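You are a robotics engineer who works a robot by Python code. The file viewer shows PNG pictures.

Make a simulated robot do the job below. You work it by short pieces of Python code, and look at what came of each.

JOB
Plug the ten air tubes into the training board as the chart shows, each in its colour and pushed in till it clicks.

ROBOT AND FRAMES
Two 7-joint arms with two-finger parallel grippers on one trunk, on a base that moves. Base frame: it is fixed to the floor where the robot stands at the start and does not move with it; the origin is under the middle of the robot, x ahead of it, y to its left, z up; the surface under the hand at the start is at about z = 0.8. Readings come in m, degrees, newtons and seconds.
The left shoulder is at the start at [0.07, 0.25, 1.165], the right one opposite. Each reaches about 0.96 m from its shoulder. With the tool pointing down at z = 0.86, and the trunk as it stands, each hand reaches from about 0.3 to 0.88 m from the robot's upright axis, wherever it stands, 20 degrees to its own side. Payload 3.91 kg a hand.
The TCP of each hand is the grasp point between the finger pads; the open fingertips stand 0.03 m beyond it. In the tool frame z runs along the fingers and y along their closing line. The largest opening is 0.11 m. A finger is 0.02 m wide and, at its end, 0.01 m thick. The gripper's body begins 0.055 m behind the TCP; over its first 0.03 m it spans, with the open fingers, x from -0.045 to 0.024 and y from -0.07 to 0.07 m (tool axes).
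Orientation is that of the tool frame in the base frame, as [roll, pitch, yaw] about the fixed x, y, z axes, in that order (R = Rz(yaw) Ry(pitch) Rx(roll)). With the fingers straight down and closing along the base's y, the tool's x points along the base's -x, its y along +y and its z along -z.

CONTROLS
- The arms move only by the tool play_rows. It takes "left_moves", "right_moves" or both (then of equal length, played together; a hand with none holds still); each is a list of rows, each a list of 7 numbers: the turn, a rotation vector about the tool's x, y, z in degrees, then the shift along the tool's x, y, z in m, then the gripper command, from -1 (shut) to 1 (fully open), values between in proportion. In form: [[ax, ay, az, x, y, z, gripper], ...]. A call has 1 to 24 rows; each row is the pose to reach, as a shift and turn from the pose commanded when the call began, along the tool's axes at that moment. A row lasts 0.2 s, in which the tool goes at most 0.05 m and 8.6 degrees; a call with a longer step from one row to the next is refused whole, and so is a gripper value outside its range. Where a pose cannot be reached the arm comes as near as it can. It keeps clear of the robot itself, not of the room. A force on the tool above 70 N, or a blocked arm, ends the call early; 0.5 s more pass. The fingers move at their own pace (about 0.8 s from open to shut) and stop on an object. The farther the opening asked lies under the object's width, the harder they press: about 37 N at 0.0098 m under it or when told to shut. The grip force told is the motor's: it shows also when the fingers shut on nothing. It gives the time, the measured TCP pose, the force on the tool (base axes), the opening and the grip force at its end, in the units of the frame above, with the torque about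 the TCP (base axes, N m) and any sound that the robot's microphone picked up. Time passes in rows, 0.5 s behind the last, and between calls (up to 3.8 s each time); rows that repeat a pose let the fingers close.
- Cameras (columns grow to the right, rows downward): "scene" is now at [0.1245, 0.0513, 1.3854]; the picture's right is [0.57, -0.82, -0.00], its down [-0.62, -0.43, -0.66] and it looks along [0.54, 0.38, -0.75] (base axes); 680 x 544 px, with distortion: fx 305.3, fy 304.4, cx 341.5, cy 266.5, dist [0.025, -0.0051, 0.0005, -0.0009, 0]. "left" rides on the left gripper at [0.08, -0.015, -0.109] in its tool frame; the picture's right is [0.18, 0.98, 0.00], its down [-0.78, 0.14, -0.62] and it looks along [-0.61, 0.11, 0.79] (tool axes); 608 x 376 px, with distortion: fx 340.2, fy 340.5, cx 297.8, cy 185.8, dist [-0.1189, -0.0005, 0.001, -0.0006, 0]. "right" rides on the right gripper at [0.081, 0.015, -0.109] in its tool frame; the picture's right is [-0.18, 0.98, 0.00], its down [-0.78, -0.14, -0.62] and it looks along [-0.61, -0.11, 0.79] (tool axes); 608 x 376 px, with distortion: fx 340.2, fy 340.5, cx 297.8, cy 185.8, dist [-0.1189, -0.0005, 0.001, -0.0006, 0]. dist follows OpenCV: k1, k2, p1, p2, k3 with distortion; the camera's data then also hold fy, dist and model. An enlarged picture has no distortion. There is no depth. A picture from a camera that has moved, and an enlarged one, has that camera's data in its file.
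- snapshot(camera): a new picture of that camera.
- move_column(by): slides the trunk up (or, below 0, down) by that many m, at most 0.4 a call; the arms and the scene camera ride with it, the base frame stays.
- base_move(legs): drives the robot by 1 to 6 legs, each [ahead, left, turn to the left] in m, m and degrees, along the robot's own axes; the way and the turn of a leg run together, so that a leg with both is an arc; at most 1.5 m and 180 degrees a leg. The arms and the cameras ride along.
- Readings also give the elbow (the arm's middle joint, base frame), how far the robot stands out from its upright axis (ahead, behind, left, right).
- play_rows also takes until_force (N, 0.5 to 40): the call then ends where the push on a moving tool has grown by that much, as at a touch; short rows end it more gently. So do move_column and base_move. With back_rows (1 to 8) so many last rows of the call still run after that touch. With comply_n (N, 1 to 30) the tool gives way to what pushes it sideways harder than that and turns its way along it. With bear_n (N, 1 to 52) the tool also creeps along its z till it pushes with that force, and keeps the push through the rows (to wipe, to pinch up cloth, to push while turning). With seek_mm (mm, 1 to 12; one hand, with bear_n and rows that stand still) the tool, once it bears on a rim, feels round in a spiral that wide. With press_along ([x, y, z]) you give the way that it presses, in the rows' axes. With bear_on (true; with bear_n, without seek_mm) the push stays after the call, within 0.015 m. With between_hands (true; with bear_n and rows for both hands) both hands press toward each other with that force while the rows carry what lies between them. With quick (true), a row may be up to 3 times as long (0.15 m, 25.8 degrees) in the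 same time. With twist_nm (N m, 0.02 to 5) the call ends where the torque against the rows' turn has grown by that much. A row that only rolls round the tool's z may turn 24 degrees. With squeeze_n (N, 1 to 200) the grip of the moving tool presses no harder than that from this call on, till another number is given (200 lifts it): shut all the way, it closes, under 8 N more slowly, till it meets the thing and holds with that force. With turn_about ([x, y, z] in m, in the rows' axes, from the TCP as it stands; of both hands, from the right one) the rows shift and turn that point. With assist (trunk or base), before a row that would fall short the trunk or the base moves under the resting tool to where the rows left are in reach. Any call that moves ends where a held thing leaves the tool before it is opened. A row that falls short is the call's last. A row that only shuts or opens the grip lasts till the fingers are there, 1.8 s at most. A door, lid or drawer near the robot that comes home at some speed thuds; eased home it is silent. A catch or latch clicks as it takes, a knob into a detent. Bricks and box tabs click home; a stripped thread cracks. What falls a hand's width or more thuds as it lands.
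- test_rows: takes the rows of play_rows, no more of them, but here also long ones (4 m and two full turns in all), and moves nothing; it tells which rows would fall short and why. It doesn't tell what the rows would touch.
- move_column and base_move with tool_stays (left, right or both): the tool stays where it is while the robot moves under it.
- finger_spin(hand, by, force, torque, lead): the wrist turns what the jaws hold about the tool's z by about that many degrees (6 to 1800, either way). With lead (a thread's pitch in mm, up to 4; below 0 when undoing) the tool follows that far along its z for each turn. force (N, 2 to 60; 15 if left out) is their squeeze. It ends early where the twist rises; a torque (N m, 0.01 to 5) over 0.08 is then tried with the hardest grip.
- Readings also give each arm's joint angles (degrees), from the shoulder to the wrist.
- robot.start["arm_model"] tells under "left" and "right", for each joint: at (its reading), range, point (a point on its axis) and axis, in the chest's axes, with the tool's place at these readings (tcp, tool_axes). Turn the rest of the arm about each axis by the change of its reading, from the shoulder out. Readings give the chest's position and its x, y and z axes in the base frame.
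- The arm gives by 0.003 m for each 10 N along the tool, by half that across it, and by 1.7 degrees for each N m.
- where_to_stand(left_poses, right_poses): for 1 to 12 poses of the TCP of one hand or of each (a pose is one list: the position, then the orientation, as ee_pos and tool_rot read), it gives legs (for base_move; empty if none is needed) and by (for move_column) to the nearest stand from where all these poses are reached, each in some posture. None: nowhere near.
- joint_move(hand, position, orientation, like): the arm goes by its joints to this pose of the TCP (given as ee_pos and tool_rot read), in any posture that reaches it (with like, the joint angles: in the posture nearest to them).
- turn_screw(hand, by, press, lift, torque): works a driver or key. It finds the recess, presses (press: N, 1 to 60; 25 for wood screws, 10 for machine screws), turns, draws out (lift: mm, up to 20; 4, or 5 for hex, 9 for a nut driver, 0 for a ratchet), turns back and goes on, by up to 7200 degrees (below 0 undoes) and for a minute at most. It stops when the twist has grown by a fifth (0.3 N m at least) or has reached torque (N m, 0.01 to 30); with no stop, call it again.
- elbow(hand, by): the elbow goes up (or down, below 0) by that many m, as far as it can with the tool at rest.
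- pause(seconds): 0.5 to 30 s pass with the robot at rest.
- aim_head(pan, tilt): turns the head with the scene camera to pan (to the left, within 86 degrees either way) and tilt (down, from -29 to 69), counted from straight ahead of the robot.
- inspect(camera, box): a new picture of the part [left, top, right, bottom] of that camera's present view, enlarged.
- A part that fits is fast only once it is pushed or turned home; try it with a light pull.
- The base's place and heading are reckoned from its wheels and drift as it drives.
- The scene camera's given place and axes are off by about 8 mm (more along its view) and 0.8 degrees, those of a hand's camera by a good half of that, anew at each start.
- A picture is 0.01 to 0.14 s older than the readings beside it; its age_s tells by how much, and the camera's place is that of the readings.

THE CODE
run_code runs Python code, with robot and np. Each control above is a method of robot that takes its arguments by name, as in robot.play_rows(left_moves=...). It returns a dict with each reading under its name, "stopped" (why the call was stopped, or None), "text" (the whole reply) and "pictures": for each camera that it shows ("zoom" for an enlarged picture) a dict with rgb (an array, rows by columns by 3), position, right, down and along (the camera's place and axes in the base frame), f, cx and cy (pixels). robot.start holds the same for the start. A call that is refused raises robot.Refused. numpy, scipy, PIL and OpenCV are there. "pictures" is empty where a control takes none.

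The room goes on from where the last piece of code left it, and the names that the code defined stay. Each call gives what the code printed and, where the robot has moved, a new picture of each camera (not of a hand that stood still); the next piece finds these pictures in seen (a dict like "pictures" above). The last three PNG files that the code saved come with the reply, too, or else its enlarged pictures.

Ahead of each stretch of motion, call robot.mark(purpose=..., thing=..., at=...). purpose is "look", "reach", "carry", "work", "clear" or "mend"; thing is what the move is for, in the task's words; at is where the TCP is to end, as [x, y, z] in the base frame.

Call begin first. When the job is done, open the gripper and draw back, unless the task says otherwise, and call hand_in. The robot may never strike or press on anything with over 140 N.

Request:
begin()

```text
The code runs in /workdir/runs/start0.
time: 0.0
left_ee_pos: [0.3563, 0.4564, 1.0762]
left_tool_rot: [-179.8, -0.1, -180.0]
left_ft_force: [0.6, 0.1, 0.3]
left_moment: [0.01, 0.01, -0.01]
left_opening: 0.1099
left_finger_force: 0.0
left_joint angles: [-8.0, 80.9, 33.1, 129.9, 99.2, -114.8, 38.6]
left_elbow: [0.0787, 0.6465, 1.1083]
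right_ee_pos: [0.6079, 0.0386, 1.074]
right_tool_rot: [-179.9, -0.1, -180.0]
right_ft_force: [0.5, 0.5, 0.2]
right_moment: [0.01, 0.0, -0.01]
right_opening: 0.1097
right_finger_force: 0.1
right_joint angles: [88.9, 8.9, -72.9, 80.4, -94.1, 106.4, -109.2]
right_elbow: [0.472, -0.2953, 1.1617]
trunk travel left (down, up): [-0.6, 0.34]
robot x, y, heading: [0.0005, -0.0, -0.0]
stands out: [0.658, 0.29, 0.727, 0.368]
chest position: [0.0033, 0.0026, 1.1647]
chest axes: [[1.0, 0.0, -0.0033], [0.0, 1.0, -0.0018], [0.0033, 0.0018, 1.0]]
head pan, tilt: [34.8, 48.6]
at 0 s; pictures: scene, right, left
```

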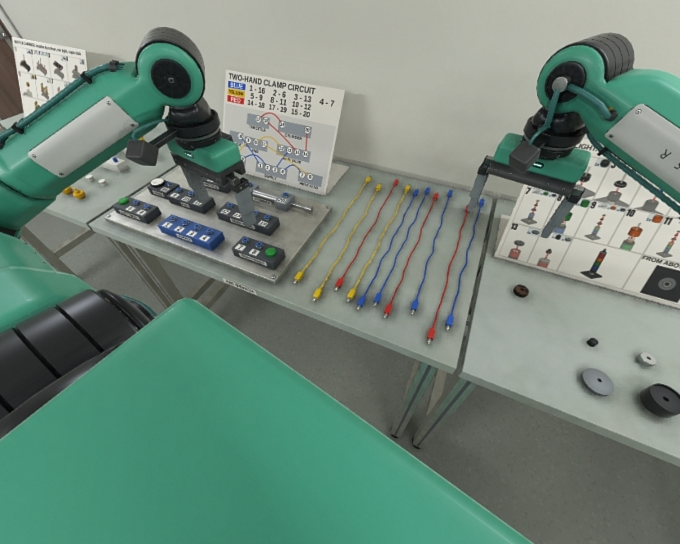

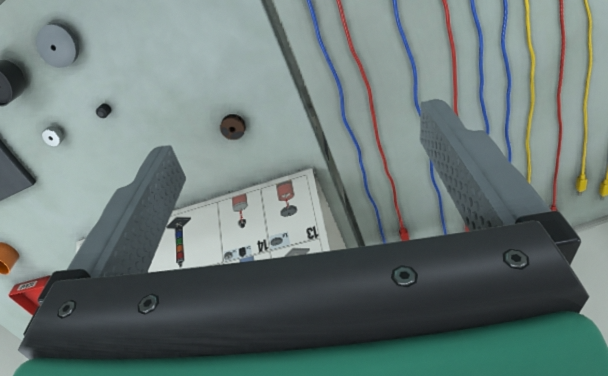

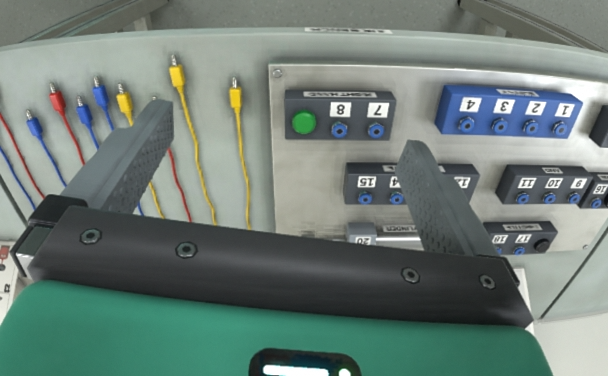

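```python
import numpy as np, cv2, json
from PIL import Image
print(robot.start.keys())
for k,v in robot.start['pictures'].items():
    print(k,{a:(b if a!='rgb' else b.shape) for a,b in v.items()})
print(robot.start['arm_model'])
r=robot.inspect(camera='scene',box=[215,60,355,200])
Image.fromarray(r['pictures']['zoom']['rgb']).save('a.png')
print({a:(b if a!='rgb' else b.shape) for a,b in r['pictures']['zoom'].items()})
r=robot.inspect(camera='scene',box=[90,150,330,300])
Image.fromarray(r['pictures']['zoom']['rgb']).save('b.png')
r=robot.inspect(camera='scene',box=[280,160,500,360])
Image.fromarray(r['pictures']['zoom']['rgb']).save('c.png')
```

```text
dict_keys(['stopped', 'text', 'time', 'left_ee_pos', 'left_tool_rot', 'left_ft_force', 'left_moment', 'left_opening', 'left_finger_force', 'left_joint angles', 'left_elbow', 'right_ee_pos', 'right_tool_rot', 'right_ft_force', 'right_moment', 'right_opening', 'right_finger_force', 'right_joint angles', 'right_elbow', 'trunk travel left (down, up)', 'robot x, y, heading', 'stands out', 'chest position', 'chest axes', 'head pan, tilt', 'pictures', 'arm_model'])
scene {'position': array([0.1245, 0.0513, 1.3854]), 'right': array([ 5.713e-01, -8.207e-01, -4.000e-04]), 'down': array([-0.6177, -0.4297, -0.6586]), 'along': array([ 0.5404,  0.3765, -0.7525]), 'f': 305.3, 'cx': 341.5, 'cy': 266.5, 'fy': 304.4, 'dist': array([ 0.025 , -0.0051,  0.0005, -0.0009,  0.    ]), 'model': 'radial', 'age_s': 0.038, 'rgb': (544, 680, 3)}
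right {'position': array([0.527 , 0.0524, 1.1829]), 'right': array([ 0.1787,  0.9839, -0.0012]), 'down': array([ 0.7757, -0.1401,  0.6153]), 'along': array([ 0.6053, -0.1109, -0.7882]), 'f': 340.2, 'cx': 297.8, 'cy': 185.8, 'fy': 340.5, 'dist': array([-0.1189, -0.0005,  0.001 , -0.0006,  0.    ]), 'model': 'radial', 'age_s': 0.045, 'rgb': (376, 608, 3)}
left {'position': array([0.2759, 0.4411, 1.1857]), 'right': array([-0.1772,  0.9842, -0.0016]), 'down': array([0.7758, 0.1407, 0.6151]), 'along': array([ 0.6055,  0.1077, -0.7885]), 'f': 340.2, 'cx': 297.8, 'cy': 185.8, 'fy': 340.5, 'dist': array([-0.1189, -0.0005,  0.001 , -0.0006,  0.    ]), 'model': 'radial', 'age_s': 0.03, 'rgb': (376, 608, 3)}
{'left': {'at': [-8.0, 80.87, 33.1, 129.93, 99.23, -114.8, 38.62], 'range': [[-66.0, 170.0], [-23.0, 147.0], [-147.0, 147.0], [2.0, 144.0], [-164.0, 164.0], [-115.0, 115.0], [-172.0, 172.0]], 'point': [[0.0662, 0.1723, 0.0009], [0.0662, 0.2479, 0.001], [0.0636, 0.3664, -0.0176], [0.0756, 0.6446, -0.0527], [0.1705, 0.5936, 0.0003], [0.3483, 0.4507, 0.1065], [0.3486, 0.4508, 0.0515]], 'axis': [[0.0, -1.0, -0.0018], [0.9907, 0.0003, -0.1359], [0.0216, -0.9876, 0.1553], [0.4286, -0.1312, -0.8939], [-0.7065, 0.5681, -0.4221], [-0.6247, -0.7809, -0.0054], [-0.0056, -0.0025, 1.0]], 'slides': [False, False, False, False, False, False, False], 'tcp': [0.3493, 0.4511, -0.0835], 'tool_axes': [[-1.0, 0.0006, -0.0056], [0.0006, 1.0, 0.0025], [0.0056, 0.0025, -1.0]]}, 'right': {'at': [88.94, 8.91, -72.9, 80.43, -94.09, 106.43, -109.24], 'range': [[-66.0, 170.0], [-23.0, 147.0], [-147.0, 147.0], [2.0, 144.0], [-164.0, 164.0], [-115.0, 115.0], [-172.0, 172.0]], 'point': [[0.0662, -0.1765, 0.0002], [0.0662, -0.2521, 0.0001], [0.1847, -0.2707, -0.0018], [0.4643, -0.2952, -0.0002], [0.5206, -0.1943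, 0.0325], [0.5997, 0.0334, 0.1047], [0.6, 0.0335, 0.0497]], 'axis': [[0.0, -1.0, -0.0018], [-0.0153, 0.0018, -0.9999], [0.9878, -0.1549, -0.0154], [-0.0309, -0.2923, 0.9558], [0.3146, 0.9048, 0.2869], [-0.9441, 0.3296, -0.0044], [0.0055, 0.0026, -1.0]], 'slides': [False, False, False, False, False, False, False], 'tcp': [0.6008, 0.0339, -0.0853], 'tool_axes': [[-1.0, 0.0002, -0.0055], [0.0002, 1.0, 0.0026], [0.0055, 0.0026, -1.0]]}}
{'position': array([0.1245, 0.0513, 1.3854]), 'right': array([ 5.713e-01, -8.207e-01, -4.000e-04]), 'down': array([-0.6177, -0.4297, -0.6586]), 'along': array([ 0.5404,  0.3765, -0.7525]), 'f': 1198.7, 'cx': 560.3, 'cy': 805.7, 'age_s': 0.038, 'rgb': (545, 680, 3)}
at 0 s; pictures: a.png, b.png, c.png
```

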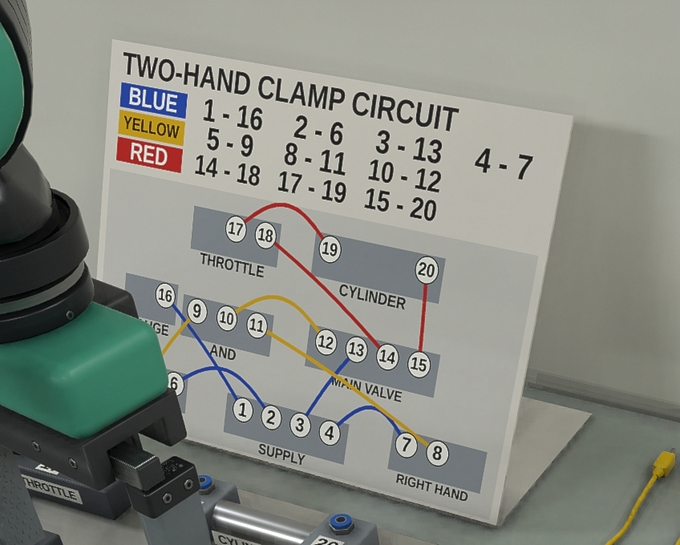

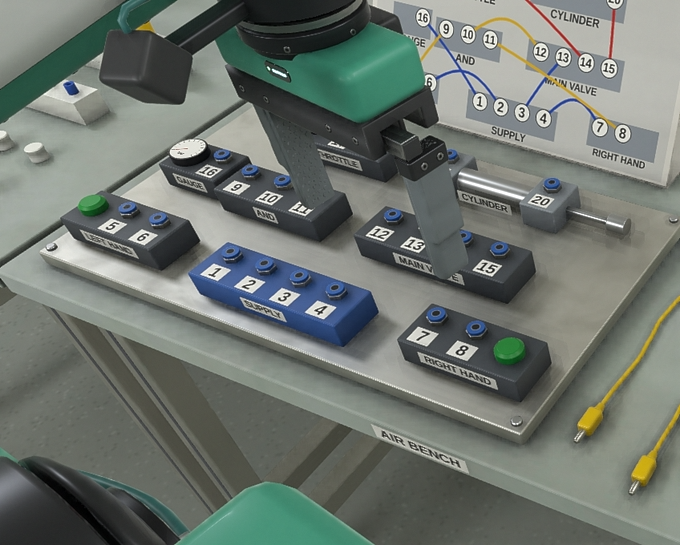

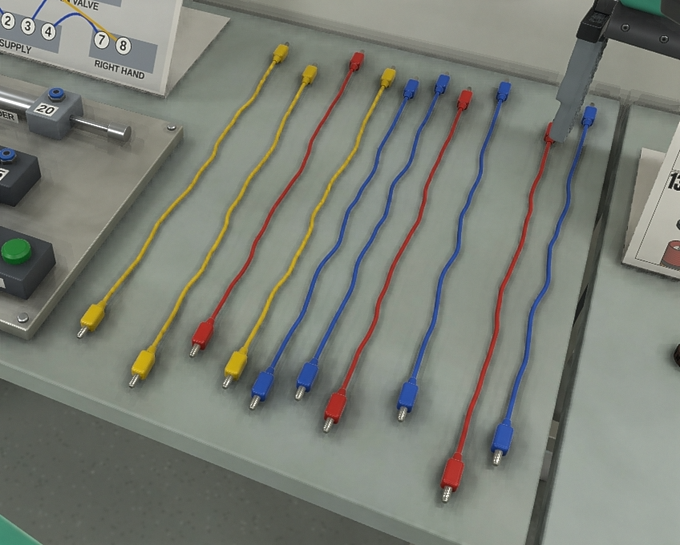

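```python
Z={}
def zoom(cam,box,name):
    r=robot.inspect(camera=cam,box=box)
    p=r['pictures']['zoom']; Z[name]=p
    Image.fromarray(p['rgb']).save(name+'.png')
    return p
zoom('left',[150,40,260,120],'a')
zoom('left',[270,60,420,160],'b')
zoom('left',[420,60,600,160],'c')
for k in 'abc': print({a:(b if a!='rgb' else b.shape) for a,b in Z[k].items()})
```

```text
{'position': array([0.2759, 0.4411, 1.1857]), 'right': array([-0.1772,  0.9842, -0.0016]), 'down': array([0.7758, 0.1407, 0.6151]), 'along': array([ 0.6055,  0.1077, -0.7885]), 'f': 1474.2, 'cx': 722.9, 'cy': 664.3, 'age_s': 0.03, 'rgb': (378, 608, 3)}
{'position': array([0.2759, 0.4411, 1.1857]), 'right': array([-0.1772,  0.9842, -0.0016]), 'down': array([0.7758, 0.1407, 0.6151]), 'along': array([ 0.6055,  0.1077, -0.7885]), 'f': 1229.0, 'cx': 126.2, 'cy': 470.7, 'age_s': 0.03, 'rgb': (378, 608, 3)}
{'position': array([0.2759, 0.4411, 1.1857]), 'right': array([-0.1772,  0.9842, -0.0016]), 'down': array([0.7758, 0.1407, 0.6151]), 'along': array([ 0.6055,  0.1077, -0.7885]), 'f': 879.4, 'cx': -321.7, 'cy': 416.5, 'age_s': 0.03, 'rgb': (378, 608, 3)}
at 0 s; pictures: a.png, b.png, c.png
```

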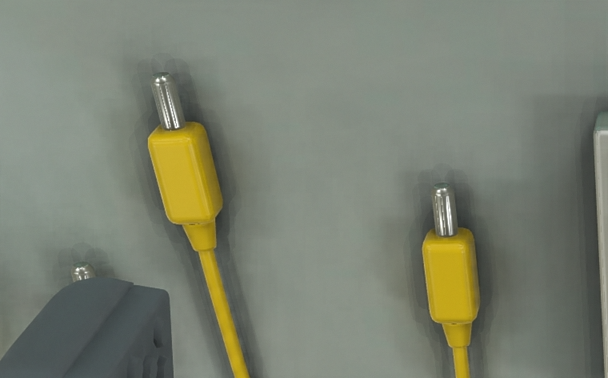

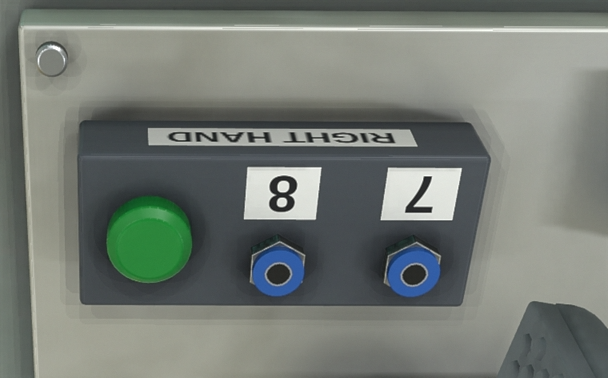

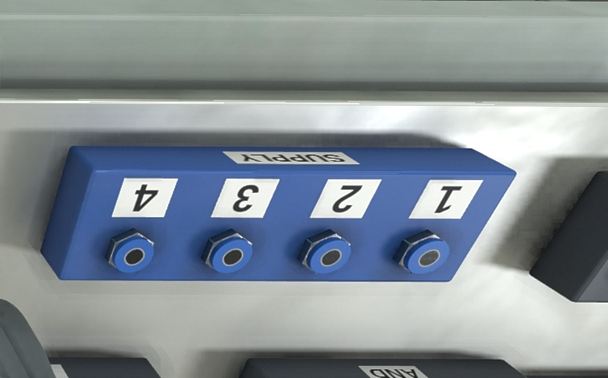

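```python
from scipy.spatial.transform import Rotation as Rot
np.set_printoptions(precision=4,suppress=True,linewidth=160)
def camR(p):
    M=np.array([p['right'],p['down'],p['along']]).T
    u,s,vt=np.linalg.svd(M); return u@vt
def Kof(p): return np.array([[p['f'],0,p['cx']],[0,p.get('fy',p['f']),p['cy']],[0,0,1.]])
def ray(p,uv):
    uv=np.array(uv,float).reshape(-1,1,2)
    d=p.get('dist',None)
    xy=cv2.undistortPoints(uv,Kof(p),None if d is None else np.array(d,float)).reshape(-1,2)
    v=np.c_[xy,np.ones(len(xy))]@camR(p).T
    v/=np.linalg.norm(v,axis=1)[:,None]
    return v if len(v)>1 else v[0]
def onz(p,uv,z):
    v=ray(p,uv); o=np.array(p['position'])
    t=(z-o[2])/v[...,2]
    return o+v*np.asarray(t)[...,None]
def proj(p,X):
    X=np.array(X,float).reshape(-1,3)
    c=(X-p['position'])@camR(p)
    d=p.get('dist',None)
    uv,_=cv2.projectPoints(c,np.zeros(3),np.zeros(3),Kof(p),np.zeros(5) if d is None else np.array(d,float))
    uv=uv.reshape(-1,2); return uv if len(uv)>1 else uv[0]
def tri(obs):
    A=np.zeros((3,3));b=np.zeros(3);L=[]
    for p,uv in obs:
        v=ray(p,uv);M=np.eye(3)-np.outer(v,v);A+=M;b+=M@p['position'];L.append((M,np.array(p['position'])))
    X=np.linalg.solve(A,b)
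    return X,[round(float(np.linalg.norm(M@(X-o))),4) for M,o in L]
L0a,L0b,L0c=Z['a'],Z['b'],Z['c']
S1=zoom('scene',[220,225,310,290],'a')
S2=zoom('scene',[105,170,235,260],'b')
S3=zoom('scene',[215,175,325,245],'c')
```

```text
at 0 s; pictures: a.png, b.png, c.png
```

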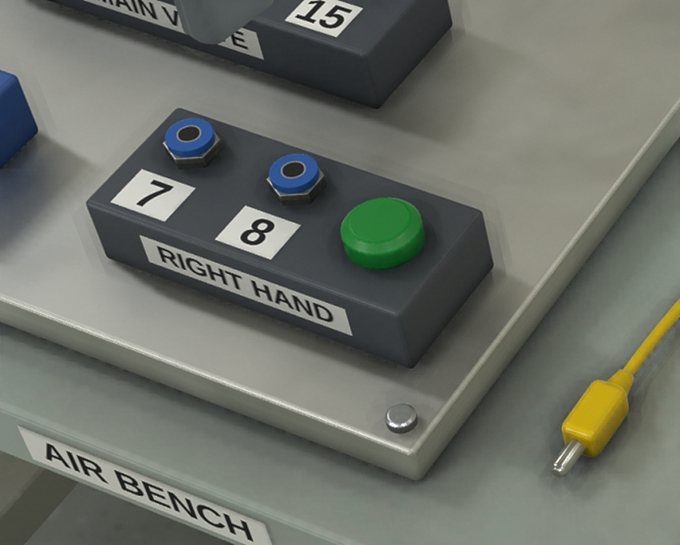

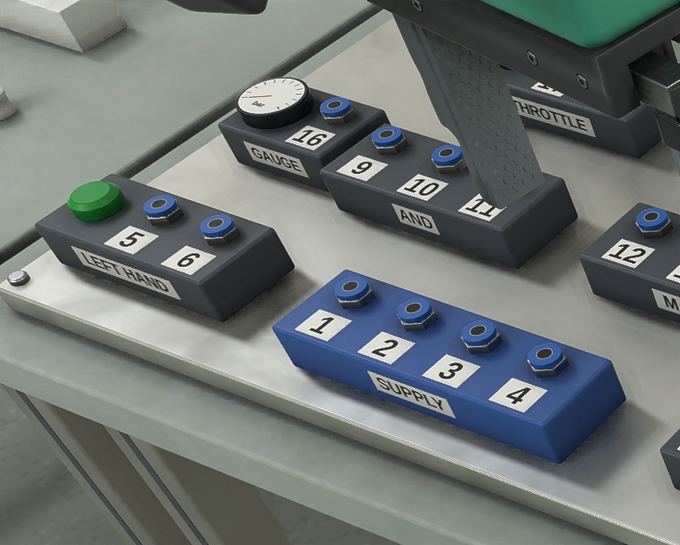

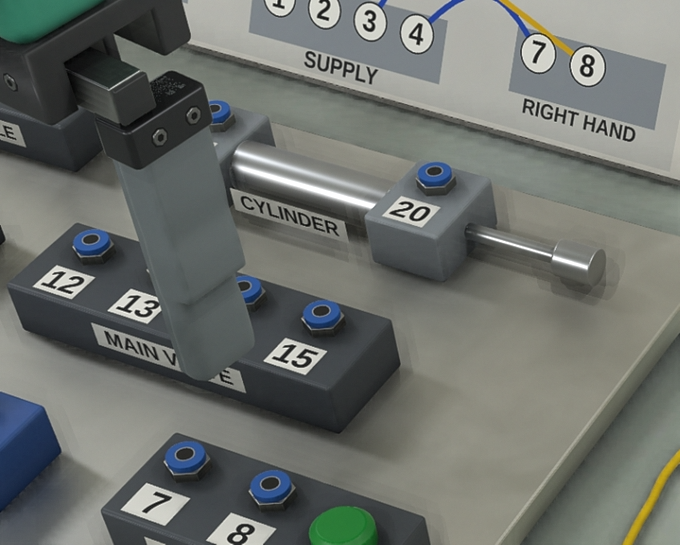

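```python
P={}
for n,a,b in [(7,(S1,(188.5,133)),(L0b,(414,274.5))),(8,(S1,(292.5,169.5)),(L0b,(278.5,273))),
 (1,(S2,(350,287.5)),(L0c,(428.5,258))),(2,(S2,(413,309)),(L0c,(331,258))),(3,(S2,(478,331)),(L0c,(232.5,257))),(4,(S2,(544.5,353.5)),(L0c,(134.5,256)))]:
    X,e=tri([a,b]);P[n]=X;print(n,X,e)
print('stem tip',tri([(S1,(559,469)),(L0a,(442,188))]))
print('screw',tri([(S1,(401,416)),(L0b,(51,60))]))
L0d=zoom('left',[330,150,480,260],'a')
L0e=zoom('left',[470,150,608,270],'b')
L0f=zoom('left',[0,60,150,180],'c')
```

```text
7 [0.4345 0.5544 0.8674] [0.0006, 0.0006]
8 [0.4418 0.5155 0.8667] [0.0009, 0.0009]
1 [0.3864 0.7688 0.8661] [0.0013, 0.0013]
2 [0.3933 0.7292 0.8668] [0.0009, 0.0009]
3 [0.3999 0.6888 0.8681] [0.0005, 0.0005]
4 [0.4068 0.6496 0.8684] [0.0, 0.0]
stem tip (array([0.4212, 0.3945, 0.8216]), [0.0018, 0.0018])
screw (array([0.4038, 0.4411, 0.8331]), [0.0011, 0.0011])
at 0 s; pictures: a.png, b.png, c.png
```

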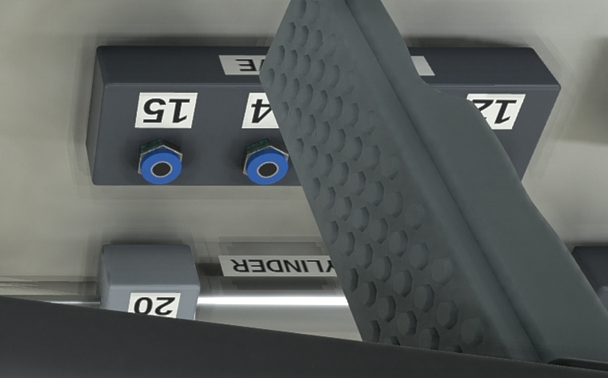

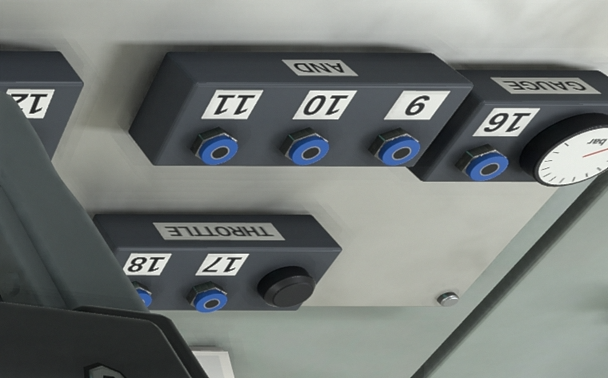

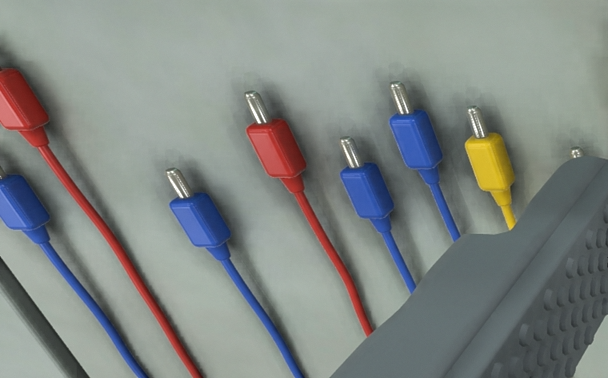

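```python
zp=0.867
for n,a,b in [(15,(S3,(322,313)),(L0d,(160,169))),(14,(S3,(245,289)),(L0d,(267,169.5))),(9,(S2,(386,134)),(L0e,(402,153.5))),(10,(S2,(447,153)),(L0e,(311,153.5))),(16,(S2,(334,106)),(L0e,(489,169.5)))]:
    X,e=tri([a,b]);P[n]=X;print(n,X,e)
for n,p,uv in [(5,S2,(159,205)),(6,S2,(216,224)),(12,S3,(91,240)),(11,L0e,(219,153)),(17,L0e,(212,303)),(18,L0e,(139,302)),(19,S3,(216,108)),(20,S3,(434,171))]:
    P[n]=onz(p,uv,zp);print(n,P[n])
S4=zoom('scene',[285,255,385,330],'a')
S5=zoom('scene',[365,280,465,355],'b')
S6=zoom('scene',[355,165,495,225],'c')
```

```text
15 [0.5283 0.5705 0.867 ] [0.0007, 0.0007]
14 [0.5225 0.6107 0.8653] [0.0006, 0.0006]
9 [0.4658 0.8404 0.8821] [0.0009, 0.0009]
10 [0.4771 0.8088 0.8761] [0.0005, 0.0005]
16 [0.4637 0.8785 0.8863] [0.0016, 0.0016]
5 [0.3689 0.9066 0.867 ]
6 [0.3765 0.8679 0.867 ]
12 [0.5075 0.6897 0.867 ]
11 [0.4909 0.7785 0.867 ]
17 [0.5853 0.8373 0.867 ]
18 [0.5914 0.7992 0.867 ]
19 [0.6109 0.7188 0.867 ]
20 [0.6323 0.5997 0.867 ]
at 0 s; pictures: a.png, b.png, c.png
```

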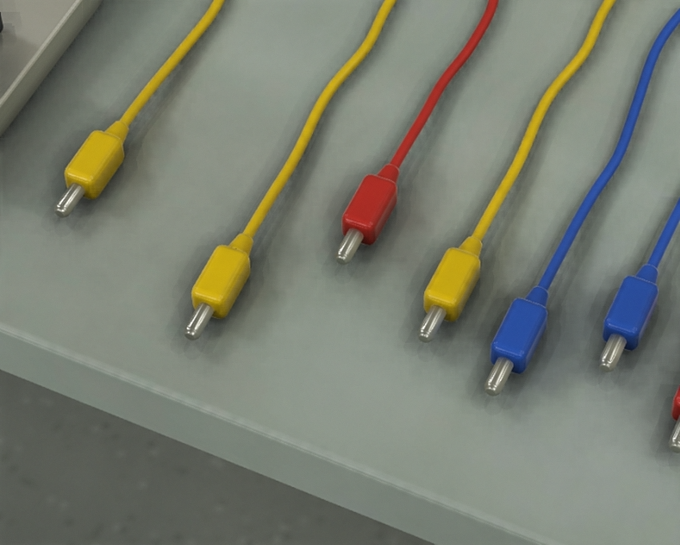

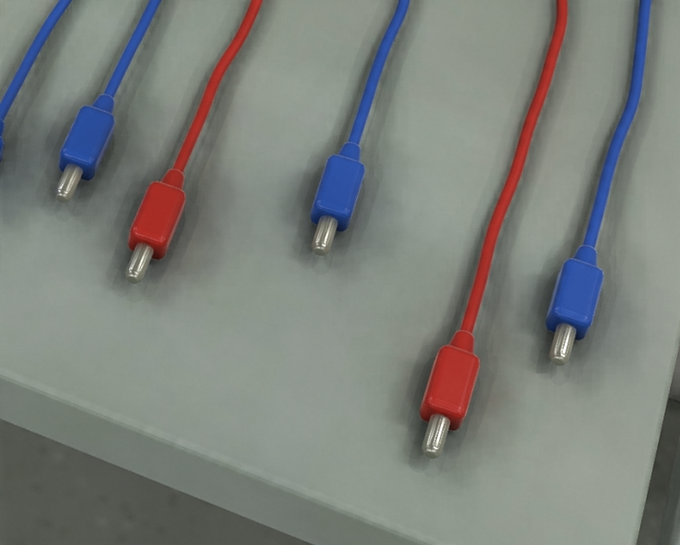

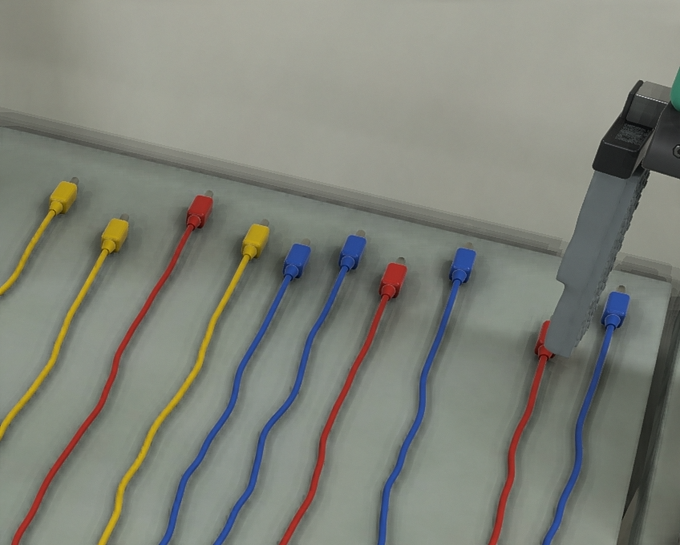

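```python
tips=[(S4,(62,212),L0a,(442,187)),(S4,(191,334),L0a,(161,76)),(S4,(425,336),L0f,(474,111)),(S4,(492,389),L0f,(395,85)),(S4,(607,364),L0f,(345,141)),(S5,(134,276),L0f,(251,96)),(S5,(320,249),L0f,(172,173))]
for a,b,c,d in tips: print(tri([(a,b),(c,d)]))
zc=0.821
near=[(S4,(95,160)),(S4,(221,277)),(S4,(370,204)),(S4,(452,280)),(S4,(519,331)),(S4,(632,308)),(S5,(158,216)),(S5,(338,188)),(S5,(451,383)),(S5,(577,294))]
far=[(64,195),(114,233),(200,209),(255,239),(297,258),(353,250),(393,277),(463,263),(548,338),(616,306)]
for (p,uv),f in zip(near,far):
    a=onz(p,uv,zc+.005);b=onz(S6,f,zc+.005);print(a,b,np.linalg.norm(a-b),np.degrees(np.arctan2(*(b-a)[1::-1])))
# plug dims
for uv in [(442,183),(445,234),(432,238),(466,238),(430,318),(472,318),(458,347),(423,240),(479,290)]:
    print(uv,onz(L0a,uv,0.821),onz(L0a,uv,0.828))
```

```text
(array([0.4212, 0.3944, 0.8206]), [0.0016, 0.0016])
(array([0.4062, 0.3263, 0.8209]), [0.0019, 0.0019])
(array([0.4498, 0.2631, 0.8199]), [0.0019, 0.0019])
(array([0.4442, 0.2336, 0.8209]), [0.0023, 0.0023])
(array([0.473 , 0.208 , 0.8213]), [0.0025, 0.0025])
(array([0.4597, 0.1743, 0.8205]), [0.0024, 0.0024])
(array([0.5017, 0.1307, 0.8209]), [0.0024, 0.0024])
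[0.4442 0.3968 0.826 ] [0.8853 0.4758 0.826 ] 0.44817218264996495 10.156772059776456
[0.4294 0.3299 0.826 ] [0.8666 0.4265 0.826 ] 0.44771598569497206 12.460498544986574
[0.4829 0.3069 0.826 ] [0.9225 0.3938 0.826 ] 0.44801581290164544 11.174576049993625
[0.4722 0.2662 0.826 ] [0.9126 0.3487 0.826 ] 0.44801503993368785 10.610947456285201
[0.4676 0.2369 0.826 ] [0.9092 0.3174 0.826 ] 0.4488055862298813 10.329777386330615
[0.4966 0.2113 0.826 ] [0.9374 0.2919 0.826 ] 0.44816694851285255 10.349055699045351
[0.4829 0.1778 0.826 ] [0.9251 0.2593 0.826 ] 0.44970593668921294 10.440453105302316
[0.5253 0.1355 0.826 ] [0.9642 0.229  0.826 ] 0.44874543346531764 12.01755631560476
[0.481  0.0769 0.826 ] [0.9211 0.1585 0.826 ] 0.44763762623194014 10.508561634639348
[0.5317 0.0576 0.826 ] [0.9753 0.1353 0.826 ] 0.45034828893005735 9.931668689888037
(442, 183) [0.4182 0.3947 0.821 ] [0.4155 0.3956 0.828 ]
(445, 234) [0.4314 0.3963 0.821 ] [0.4284 0.3972 0.828 ]
(432, 238) [0.433  0.3931 0.821 ] [0.43  0.394 0.828]
(466, 238) [0.4315 0.4017 0.821 ] [0.4285 0.4024 0.828 ]
(430, 318) [0.4552 0.3938 0.821 ] [0.4518 0.3947 0.828 ]
(472, 318) [0.4532 0.4048 0.821 ] [0.4498 0.4055 0.828 ]
(458, 347) [0.4623 0.4017 0.821 ] [0.4587 0.4025 0.828 ]
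(423, 240) [0.434  0.3909 0.821 ] [0.4309 0.3918 0.828 ]
(479, 290) [0.445 0.406 0.821] [0.4418 0.4067 0.828 ]
at 0 s; pictures: none, as the robot has not moved
```

```python
import time
th=np.radians(10.0)
U=np.array([np.cos(th),np.sin(th),0]);V=np.array([-np.sin(th),np.cos(th),0]);W=np.array([0,0,1.])
T=np.array([U,V,W])
s0=robot.start['pictures']['scene']
for n in sorted(P): print(n,T@P[n])
for nm,uv,z in [('front edge',(300,308),.814),('front edge',(450,369),.814),('front edge',(95,230),.814),('back',(420,181),.814),('right end',(468,330),.814),('chartR',(326,193),.814),('board FR',(274,282),.828),('board BR',(331,209),.828),('board FL',(105,219),.828),('leg',(393,436),0),('leg',(415,447),0),('chart2',(495,256),.814)]:
    print(nm,T@onz(s0,uv,z))
H1=zoom('scene',[110,20,290,230],'a')
H2=zoom('scene',[450,30,650,250],'b')
H3=zoom('scene',[0,200,480,480],'c')
```

```text
1 [0.514  0.69   0.8661]
2 [0.514  0.6498 0.8668]
3 [0.5134 0.6089 0.8681]
4 [0.5135 0.5691 0.8684]
5 [0.5207 0.8287 0.867 ]
6 [0.5215 0.7894 0.867 ]
7 [0.5242 0.4705 0.8674]
8 [0.5246 0.4309 0.8667]
9 [0.6046 0.7468 0.8821]
10 [0.6103 0.7137 0.8761]
11 [0.6186 0.6815 0.867 ]
12 [0.6195 0.5911 0.867 ]
14 [0.6206 0.5107 0.8653]
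15 [0.6193 0.4701 0.867 ]
16 [0.6092 0.7846 0.8863]
17 [0.7218 0.7229 0.867 ]
18 [0.7212 0.6844 0.867 ]
19 [0.7265 0.6018 0.867 ]
20 [0.7268 0.4808 0.867 ]
front edge [0.4352 0.2712 0.814 ]
front edge [ 0.4354 -0.0591  0.814 ]
front edge [0.4236 0.9065 0.814 ]
back [1.0335 0.1623 0.814 ]
right end [ 0.5358 -0.0759  0.814 ]
chartR [0.8447 0.4131 0.814 ]
board FR [0.465 0.356 0.828]
board BR [0.7634 0.3552 0.828 ]
board FL [0.459 0.901 0.828]
leg [ 0.4925 -0.0327  0.    ]
leg [ 0.4925 -0.1235  0.    ]
chart2 [ 0.7823 -0.1013  0.814 ]
at 0 s; pictures: a.png, b.png, c.png
```

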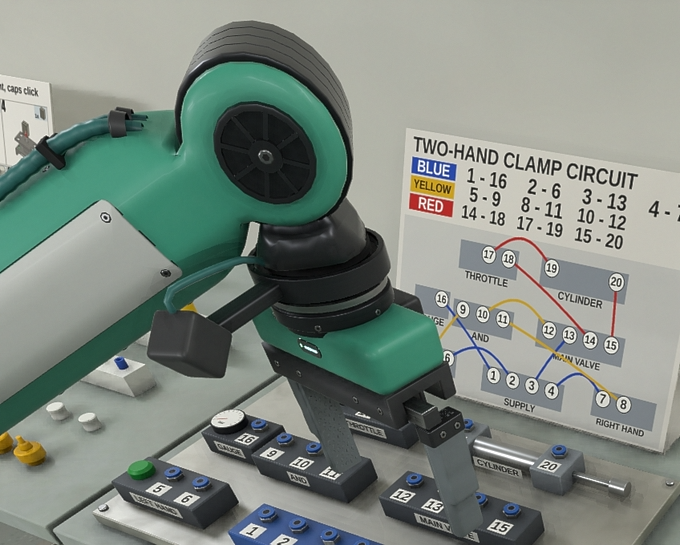

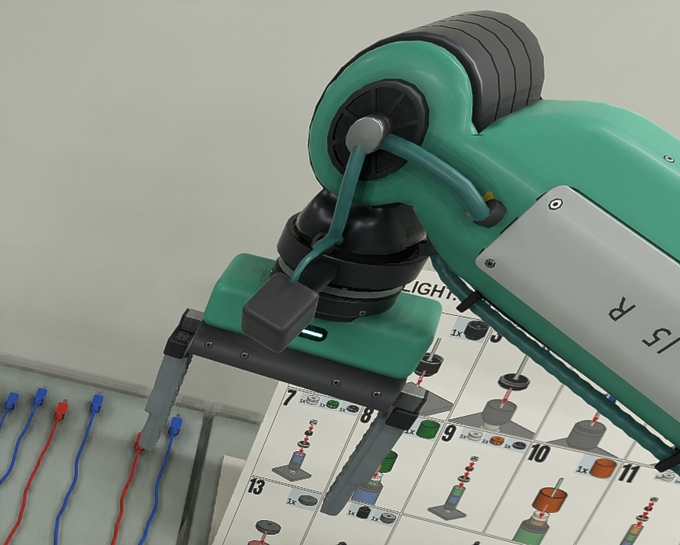

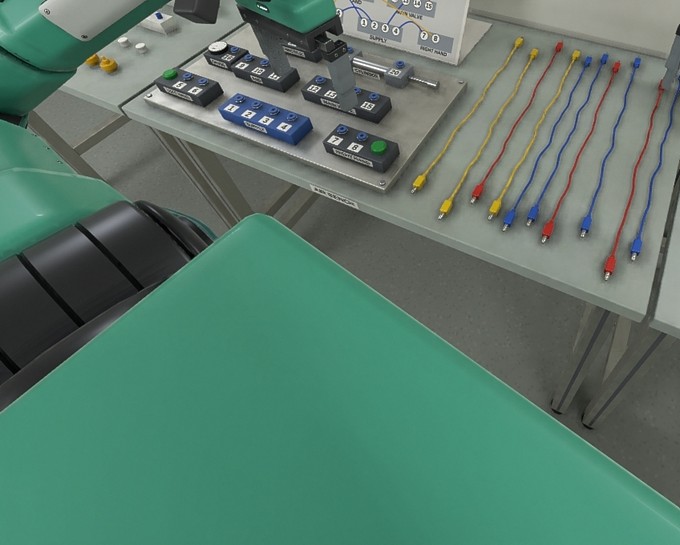

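```python
AM=robot.start['arm_model']
class Arm:
    def __init__(s,m):
        s.q0=np.radians(m['at']);s.lim=np.radians(m['range']);s.p=np.array(m['point'],float)
        a=np.array(m['axis'],float);s.a=a/np.linalg.norm(a,axis=1)[:,None]
        s.tcp=np.array(m['tcp'],float);u,_,vt=np.linalg.svd(np.array(m['tool_axes'],float).T);s.R0=u@vt
        s.K=[np.array([[0,-k[2],k[1]],[k[2],0,-k[0]],[-k[1],k[0],0]]) for k in s.a];s.K2=[k@k for k in s.K]
    def fk(s,q):
        R=np.eye(3);t=np.zeros(3);ps=np.zeros((7,3));ax=np.zeros((7,3));Rs=[]
        d=q-s.q0
        for i in range(7):
            ps[i]=R@s.p[i]+t;ax[i]=R@s.a[i]
            Ri=np.eye(3)+np.sin(d[i])*s.K[i]+(1-np.cos(d[i]))*s.K2[i]
            t=R@(s.p[i]-Ri@s.p[i])+t;R=R@Ri;Rs.append((R,t))
        return R@s.tcp+t,R@s.R0,ps,ax
    def ik(s,p,Rt,q,it=60,center=0.0):
        q=q.copy();mid=s.lim.mean(1);half=(s.lim[:,1]-s.lim[:,0])/2
        for k in range(it):
            x,R,ps,ax=s.fk(q)
            e=np.r_[p-x,0.3*cv2.Rodrigues(Rt@R.T)[0].ravel()]
            if np.linalg.norm(e)<2e-4 and (center==0 or k>it-10): break
            J=np.r_[np.cross(ax,x-ps).T,0.3*ax.T]
            free=np.ones(7)
            for rep in range(2):
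                Jf=J*free
                Ji=Jf.T@np.linalg.inv(Jf@Jf.T+2e-4*np.eye(6));dq=Ji@e
                if center and k<it-12:
                    z=(q-mid)/half;g=-center*z**7*free
                    dq+=g-Ji@(Jf@g)
                bad=((q+dq<s.lim[:,0])|(q+dq>s.lim[:,1]))&((q<=s.lim[:,0]+1e-6)|(q>=s.lim[:,1]-1e-6))
                if not bad.any(): break
                free[bad]=0
            m=np.abs(dq).max()
            if m>0.4: dq*=0.4/m
            q=np.clip(q+dq,s.lim[:,0],s.lim[:,1])
        x,R,ps,ax=s.fk(q)
        err=np.linalg.norm(np.r_[p-x,0.3*cv2.Rodrigues(Rt@R.T)[0].ravel()])
        return q,err,ps
    def margin(s,q): return np.degrees(np.minimum(q-s.lim[:,0],s.lim[:,1]-q))
A={h:Arm(AM[h]) for h in ('left','right')}
def Rz(d): return Rot.from_euler('z',d,degrees=True).as_matrix()
def Ry(d): return Rot.from_euler('y',d,degrees=True).as_matrix()
def Rx(d): return Rot.from_euler('x',d,degrees=True).as_matrix()
R0=np.diag([-1.,1,-1])
def ori(yaw,tilt):  # tilt>0: fingers point away from camera side; yaw 0: camera toward -x
    return Rz(yaw)@Ry(-tilt)@R0
print(ori(0,30)[:,2],ori(0,-60)[:,2],ori(180,-60)[:,2])
for uv in [(185,298),(350,410),(530,543)]: print(onz(s0,uv,0.82),onz(s0,uv,1.24))
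rng=np.random.default_rng(0)
def sols(h,p,R,n=12):
    a=A[h];out=[]
    for i in range(n):
        q=a.lim[:,0]+rng.random(7)*(a.lim[:,1]-a.lim[:,0]) if i else a.q0
        q,e,ps=a.ik(np.array(p,float),R,q,it=80,center=0.5)
        if e<1e-3 and not any(np.abs(q-o[0]).max()<0.3 for o in out): out.append((q,ps))
    return out
def show(h,p,R,n=12):
    for q,ps in sols(h,p,R,n): print('   ',h,np.degrees(q).round(0),'marg',A[h].margin(q).min().round(0),'elbow',ps[3].round(2),'wrist',ps[5].round(2))
t0=time.time()
for ub in (0.1,):
  for dv in (-0.3,-0.15,0,0.15):
    print('near left',ub,dv);show('left',[0.52-ub,dv,0.83-1.165],ori(0,-57))
    print('far right',ub,dv);show('right',[0.95-ub,dv,0.83-1.165],ori(180,-57))
print(time.time()-t0)
```

```text
[ 0.5    0.    -0.866] [-0.866  0.    -0.5  ] [ 0.866 -0.    -0.5  ]
[0.2531 0.5684 0.82  ] [0.1576 0.1843 1.24  ]
[0.2667 0.1324 0.82  ] [0.1611 0.0722 1.24  ]
[ 0.2671 -0.1608  0.82  ] [ 0.1612 -0.0033  1.24  ]
near left 0.1 -0.3
far right 0.1 -0.3
    right [  67.   36.  -85.   66. -156.   33.   66.] marg 8.0 elbow [ 0.38 -0.47 -0.13] wrist [ 0.69 -0.3  -0.23]
    right [  86.  -23.  123.   66.  156.   34. -101.] marg 0.0 elbow [ 0.44 -0.11 -0.03] wrist [ 0.69 -0.3  -0.23]
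    right [  69.   36.  -90.   66.   24.  -33. -111.] marg 57.0 elbow [ 0.38 -0.47 -0.12] wrist [ 0.69 -0.3  -0.23]
near left 0.1 -0.15
    left [  73.   -8. -102.   59.  -48.   96. -115.] marg 15.0 elbow [ 0.44  0.18 -0.12] wrist [ 0.58 -0.15 -0.23]
far right 0.1 -0.15
    right [  80.   20. -111.   64. -156.   40.   92.] marg 8.0 elbow [ 0.44 -0.37 -0.07] wrist [ 0.69 -0.15 -0.23]
    right [ 41. -23.  23.  64. -21. -42. 167.] marg 0.0 elbow [ 0.32 -0.1  -0.27] wrist [ 0.69 -0.15 -0.23]
    right [ 39. -16.  10.  64. 163.  44.  -3.] marg 1.0 elbow [ 0.32 -0.14 -0.29] wrist [ 0.69 -0.15 -0.23]
    right [  68.   22.  -87.   64.   18.  -44. -106.] marg 45.0 elbow [ 0.42 -0.38 -0.14] wrist [ 0.69 -0.15 -0.23]
near left 0.1 0
    left [  76.   13. -105.   80.  -49.   94. -117.] marg 21.0 elbow [ 0.45  0.32 -0.1 ] wrist [ 0.58  0.   -0.23]
    left [ 71.  14. -99.  80. 127. -98.  66.] marg 17.0 elbow [ 0.44  0.33 -0.13] wrist [ 0.58  0.   -0.23]
far right 0.1 0
    right [  82.    1. -119.   51. -148.   43.   96.] marg 16.0 elbow [ 0.46 -0.24 -0.07] wrist [ 0.69  0.   -0.23]
    right [ 44. -18. -10.  51. 151.  44.  28.] marg 5.0 elbow [ 0.34 -0.12 -0.26] wrist [ 0.69  0.   -0.23]
near left 0.1 0.15
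    left [  78.   31. -108.   90.  -52.   97. -125.] marg 18.0 elbow [ 0.41  0.44 -0.08] wrist [ 0.58  0.15 -0.23]
    left [  76.   32. -105.   90.  126.  -99.   56.] marg 16.0 elbow [ 0.4   0.44 -0.09] wrist [ 0.58  0.15 -0.23]
far right 0.1 0.15
5.4405295848846436
at 0 s; pictures: none, as the robot has not moved
```

```python
from scipy.interpolate import CubicSpline, PchipInterpolator
from scipy.spatial.transform import RotationSpline
AL=35.0
def ang(R): return np.degrees(np.linalg.norm(Rot.from_matrix(R).as_rotvec()))
def dense(keys,N=400):
    # keys: list of (p,R[,g]); smooth path through them
    ps=np.array([k[0] for k in keys],float);Rs=[k[1] for k in keys]
    d=[max(np.linalg.norm(ps[i+1]-ps[i])/0.05,ang(Rs[i].T@Rs[i+1])/8.6,1e-3) for i in range(len(keys)-1)]
    t=np.r_[0,np.cumsum(d)];tt=np.linspace(0,t[-1],N)
    if len(keys)==2:
        pp=ps[0]+np.outer(tt/t[-1],ps[1]-ps[0])
    else: pp=PchipInterpolator(t,ps)(tt)
    q=Rot.from_matrix(np.array(Rs)).as_quat()
    for i in range(1,len(q)):
        if q[i]@q[i-1]<0:q[i]*=-1
    qq=PchipInterpolator(t,q)(tt)
    RR=Rot.from_quat(qq)
    c=np.r_[0,np.cumsum(np.maximum(np.maximum(np.linalg.norm(np.diff(pp,axis=0),axis=1)/0.05,np.degrees((RR[:-1].inv()*RR[1:]).magnitude())/8.6),1e-9))]
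    return pp,RR,c,tt,t
def sample(keys,n=None,speed=0.85):
    pp,RR,c,tt,t=dense(keys,1500)
    if n is None: n=max(2,int(np.ceil(c[-1]/speed))+2)
    w=np.ones(n)
    if n>=4: w[0]=0.5;w[-1]=0.3;w[-2]=0.7
    elif n>=2: w[-1]=0.5
    s=np.cumsum(w)/w.sum()*c[-1]
    idx=np.clip(np.searchsorted(c,s-1e-9),0,len(c)-1);idx[-1]=len(c)-1
    return [(pp[i],RR[i].as_matrix()) for i in idx]
def track(h,path,q,chest):
    a=A[h];out=[]
    for p,R in path:
        q,e,ps=a.ik(p-chest,R,q,it=30,center=0.15);out.append((q,e,ps+chest,p,R))
    return out
def rep(h,out,every=3):
    for i,(q,e,ps,p,R) in enumerate(out):
        if i%every==0 or i==len(out)-1 or e>1e-3: print('  ',h[0],i,np.degrees(q).round(0),'m',A[h].margin(q).min().round(0),'e',round(e,4),'el',ps[3].round(2),'wr',ps[5].round(2))
def nS(n,s):  # tool coords of a point given by normal n and stem s coordinates
    a=np.radians(AL);return np.array([n*np.cos(a)+s*np.sin(a),0,-n*np.sin(a)+s*np.cos(a)])
CT=nS(-0.0185,0.019)
def pose(c,yaw,tilt):
    R=ori(yaw,tilt);return (np.array(c,float)-R@CT,R)
G=AL-90
for ub,vb,dz in [(0.11,0.31,0.0),(0.12,0.31,0.05)]:
    ch=np.array([ub,vb,1.165+dz]);vt=0.22
    print('stand',ub,vb,dz)
    kL=[pose([0.529,vt,0.90],0,G),pose([0.529,vt,0.821],0,G)]
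    q=A['left'].ik(kL[0][0]-ch,kL[0][1],np.radians([71,14,-99,80,127,-98,66]),center=.3)[0]
    o=track('left',sample(kL)+sample([kL[1],pose([0.56,vt+.02,0.875],0,G+15),pose([0.68,vt+.15,0.95],-30,AL),pose([0.66,vt+.19,1.03],-20,AL)]),q,ch);rep('left',o)
    kR=[pose([0.977,vt,0.92],180,G),pose([0.977,vt,0.821],180,G)]
    q=A['right'].ik(kR[0][0]-ch,kR[0][1],np.radians([68,22,-87,64,18,-44,-106]),center=.3)[0]
    o=track('right',sample(kR)+sample([kR[1],pose([0.93,vt,0.88],175,G+10),pose([0.78,vt-.04,0.97],110,10),pose([0.66,vt-.05,1.03],30,AL)]),q,ch);rep('right',o)
```

```text
stand 0.11 0.31 0.0
   l 0 [  76.    3.  -94.   72.  130. -100.   72.] m 15.0 e 0.0 el [0.57 0.56 1.07] wr [0.7  0.22 1.01]
   l 3 [ 71.   1. -96.  67. 126. -99.  67.] m 16.0 e 0.0 el [0.56 0.55 1.04] wr [0.7  0.22 0.95]
   l 6 [ 82.   7. -96.  80. 120. -93.  72.] m 22.0 e 0.0 el [0.57 0.59 1.11] wr [0.69 0.24 1.05]
   l 9 [ 89.  13. -98.  91. 107. -85.  71.] m 30.0 e 0.0 el [0.57 0.63 1.16] wr [0.66 0.27 1.1 ]
   l 12 [ 91.  19. -98. 102.  90. -78.  70.] m 37.0 e 0.0 el [0.56 0.67 1.17] wr [0.63 0.31 1.12]
   l 15 [ 89.  27. -97. 112.  69. -72.  67.] m 32.0 e 0.0 el [0.54 0.72 1.16] wr [0.59 0.36 1.12]
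   l 18 [ 86.  40. -91. 122.  56. -68.  58.] m 22.0 e 0.0 el [0.49 0.8  1.15] wr [0.57 0.44 1.13]
   l 21 [ 94.  44. -88. 127.  64. -77.  67.] m 17.0 e 0.0 el [0.48 0.82 1.19] wr [0.54 0.45 1.2 ]
   r 0 [  77.   18.  -88.   68.   28.  -54. -110.] m 41.0 e 0.0 el [ 0.55 -0.05  1.08] wr [0.8  0.22 1.03]
   r 3 [  71.   16.  -89.   62.   22.  -49. -106.] m 39.0 e 0.0 el [ 0.54 -0.03  1.04] wr [0.8  0.22 0.96]
   r 6 [  74.   19.  -87.   71.   32.  -62. -110.] m 42.0 e 0.0 el [ 0.55 -0.05  1.06] wr [0.78 0.23 1.02]
   r 9 [  80.   20.  -84.   76.   52.  -79. -104.] m 36.0 e 0.0 el [ 0.55 -0.06  1.1 ] wr [0.78 0.23 1.1 ]
   r 12 [ 86.  21. -87.  73.  72. -85. -94.] m 30.0 e 0.0 el [ 0.56 -0.06  1.14] wr [0.8  0.22 1.14]
   r 15 [ 91.  23. -92.  71.  90. -87. -83.] m 28.0 e 0.0 el [ 0.55 -0.08  1.17] wr [0.82 0.18 1.16]
   r 18 [ 93.  29. -92.  76. 101. -86. -65.] m 29.0 e 0.0 el [ 0.54 -0.12  1.18] wr [0.8  0.14 1.18]
   r 21 [ 94.  37. -91.  92. 100. -79. -37.] m 36.0 e 0.0 el [ 0.51 -0.17  1.19] wr [0.74 0.12 1.2 ]
   r 24 [ 93.  44. -88. 105.  93. -73. -10.] m 39.0 e 0.0 el [ 0.48 -0.21  1.18] wr [0.67 0.1  1.21]
   r 27 [ 92.  50. -85. 117.  83. -69.  18.] m 27.0 e 0.0 el [ 0.45 -0.23  1.17] wr [0.61 0.1  1.21]
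   r 30 [ 91.  52. -84. 126.  70. -71.  46.] m 18.0 e 0.0 el [ 0.44 -0.24  1.17] wr [0.56 0.1  1.21]
   r 31 [ 90.  52. -84. 127.  69. -71.  49.] m 17.0 e 0.0 el [ 0.44 -0.25  1.17] wr [0.55 0.11 1.2 ]
stand 0.12 0.31 0.05
   l 0 [ 72.   2. -95.  71. 126. -99.  69.] m 16.0 e 0.0 el [0.57 0.56 1.09] wr [0.7  0.22 1.01]
   l 3 [ 67.   0. -97.  64. 122. -98.  64.] m 17.0 e 0.0 el [0.55 0.54 1.06] wr [0.7  0.22 0.95]
   l 6 [ 77.   7. -97.  79. 115. -91.  71.] m 24.0 e 0.0 el [0.58 0.59 1.13] wr [0.69 0.24 1.05]
   l 9 [ 83.  13. -98.  91. 101. -83.  72.] m 32.0 e 0.0 el [0.58 0.63 1.17] wr [0.66 0.27 1.1 ]
   l 12 [ 85.  19. -99. 102.  83. -77.  71.] m 38.0 e 0.0 el [0.57 0.67 1.18] wr [0.63 0.31 1.12]
   l 15 [ 82.  27. -97. 112.  62. -72.  68.] m 32.0 e 0.0 el [0.55 0.72 1.17] wr [0.59 0.36 1.12]
   l 18 [ 79.  41. -91. 122.  49. -67.  60.] m 22.0 e 0.0 el [0.5  0.8  1.16] wr [0.57 0.44 1.13]
   l 21 [ 85.  44. -87. 129.  55. -77.  68.] m 15.0 e 0.0 el [0.49 0.82 1.19] wr [0.54 0.45 1.2 ]
   r 0 [  72.   18.  -87.   68.   23.  -53. -107.] m 41.0 e 0.0 el [ 0.55 -0.05  1.1 ] wr [0.8  0.22 1.03]
   r 3 [  66.   15.  -87.   60.   16.  -47. -104.] m 38.0 e 0.0 el [ 0.54 -0.03  1.06] wr [0.8  0.22 0.96]
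   r 6 [  69.   18.  -86.   70.   27.  -60. -108.] m 41.0 e 0.0 el [ 0.55 -0.05  1.08] wr [0.78 0.23 1.02]
   r 9 [  74.   20.  -83.   76.   47.  -77. -103.] m 38.0 e 0.0 el [ 0.56 -0.06  1.12] wr [0.78 0.23 1.1 ]
   r 12 [ 80.  21. -85.  74.  66. -84. -93.] m 31.0 e 0.0 el [ 0.56 -0.07  1.15] wr [0.8  0.22 1.14]
   r 15 [ 85.  24. -89.  73.  85. -85. -82.] m 30.0 e 0.0 el [ 0.56 -0.08  1.18] wr [0.82 0.18 1.16]
   r 18 [ 87.  30. -90.  79.  96. -84. -64.] m 31.0 e 0.0 el [ 0.54 -0.12  1.19] wr [0.8  0.14 1.18]
   r 21 [ 87.  38. -89.  94.  95. -77. -36.] m 38.0 e 0.0 el [ 0.51 -0.17  1.2 ] wr [0.74 0.12 1.2 ]
   r 24 [ 86.  45. -86. 107.  87. -71.  -9.] m 37.0 e 0.0 el [ 0.48 -0.21  1.2 ] wr [0.67 0.1  1.21]
   r 27 [ 84.  50. -84. 119.  76. -68.  20.] m 25.0 e 0.0 el [ 0.46 -0.24  1.19] wr [0.61 0.1  1.21]
   r 30 [ 81.  52. -82. 128.  62. -70.  47.] m 16.0 e 0.0 el [ 0.44 -0.25  1.18] wr [0.56 0.1  1.21]
   r 31 [ 81.  53. -82. 129.  60. -70.  50.] m 15.0 e 0.0 el [ 0.44 -0.25  1.18] wr [0.55 0.11 1.2 ]
at 0 s; pictures: none, as the robot has not moved
```

```python
ST={'r':robot.start}
LOG=[]
def upd(r,quiet=False):
    ST['r']=r;LOG.append({k:v for k,v in r.items() if k!='pictures'})
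    if not quiet:
        print('t',r['time'],'stopped',r['stopped'])
    return r
def odo():
    x,y,h=ST['r']['robot x, y, heading'];return np.array([x,y,0.]),h
def drive(xy,head):
    p,h=odo();d=Rz(-h)@(np.r_[xy[:2],0]-p);turn=head-h
    a=np.radians(turn)/2;k=1 if abs(a)<1e-6 else a/np.sin(a)
    l=Rz(-turn/2)@d*k
    return upd(robot.base_move(legs=[[float(l[0]),float(l[1]),float(turn)]]))
tgt=T.T@np.array([0.12,0.31,0])
robot.mark(purpose='reach',thing='first red air tube',at=list(map(float,T.T@np.array([0.53,0.22,0.84]))))
r=drive(tgt,10.0)
print(r['text'])
r=upd(robot.aim_head(pan=6,tilt=50))
print(r['text'])
```

```text
t 2.3 stopped None
time: 2.3
left_ee_pos: [0.3312, 0.8395, 1.0784]
left_tool_rot: [-179.9, -0.1, -169.5]
left_ft_force: [-0.2, -0.1, 0.3]
left_moment: [0.01, -0.03, 0.03]
left_opening: 0.1099
left_finger_force: 0.0
left_joint angles: [-7.9, 81.1, 33.0, 130.0, 99.5, -114.7, 38.8]
left_elbow: [0.0232, 0.9791, 1.1117]
right_ee_pos: [0.6558, 0.4753, 1.0756]
right_tool_rot: [-180.0, -0.1, -169.6]
right_ft_force: [0.2, -0.2, 0.2]
right_moment: [0.03, -0.02, 0.0]
right_opening: 0.1097
right_finger_force: 0.0
right_joint angles: [88.9, 9.1, -72.9, 80.6, -94.0, 106.5, -109.2]
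right_elbow: [0.5777, 0.1267, 1.1621]
trunk travel left (down, up): [-0.6, 0.34]
robot x, y, heading: [0.0651, 0.3255, 10.6]
stands out: [0.657, 0.29, 0.725, 0.371]
chest position: [0.0674, 0.3324, 1.1634]
chest axes: [[0.9831, 0.183, -0.0031], [-0.183, 0.9831, -0.0002], [0.003, 0.0008, 1.0]]
head pan, tilt: [34.8, 48.6]
t 3.6 stopped None
time: 3.6
left_ee_pos: [0.3314, 0.8423, 1.0766]
left_tool_rot: [-179.8, -0.1, -169.5]
left_ft_force: [0.6, 0.0, 0.5]
left_moment: [-0.02, -0.02, 0.01]
left_opening: 0.1099
left_finger_force: 0.1
left_joint angles: [-8.0, 80.9, 33.1, 129.9, 99.3, -114.8, 38.6]
left_elbow: [0.0258, 0.9804, 1.1096]
right_ee_pos: [0.6552, 0.4784, 1.0749]
right_tool_rot: [-179.9, -0.1, -169.6]
right_ft_force: [-0.1, 1.4, 0.0]
right_moment: [0.03, 0.0, 0.01]
right_opening: 0.1097
right_finger_force: 0.0
right_joint angles: [88.9, 9.0, -72.9, 80.5, -94.0, 106.5, -109.2]
right_elbow: [0.5773, 0.1262, 1.1652]
trunk travel left (down, up): [-0.6, 0.34]
robot x, y, heading: [0.0651, 0.3254, 10.6]
stands out: [0.658, 0.29, 0.727, 0.368]
chest position: [0.0676, 0.3327, 1.1648]
chest axes: [[0.9831, 0.1828, -0.0033], [-0.1828, 0.9831, -0.0019], [0.0029, 0.0024, 1.0]]
head pan, tilt: [6.1, 49.9]
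at 4 s; pictures: scene, right, left
```

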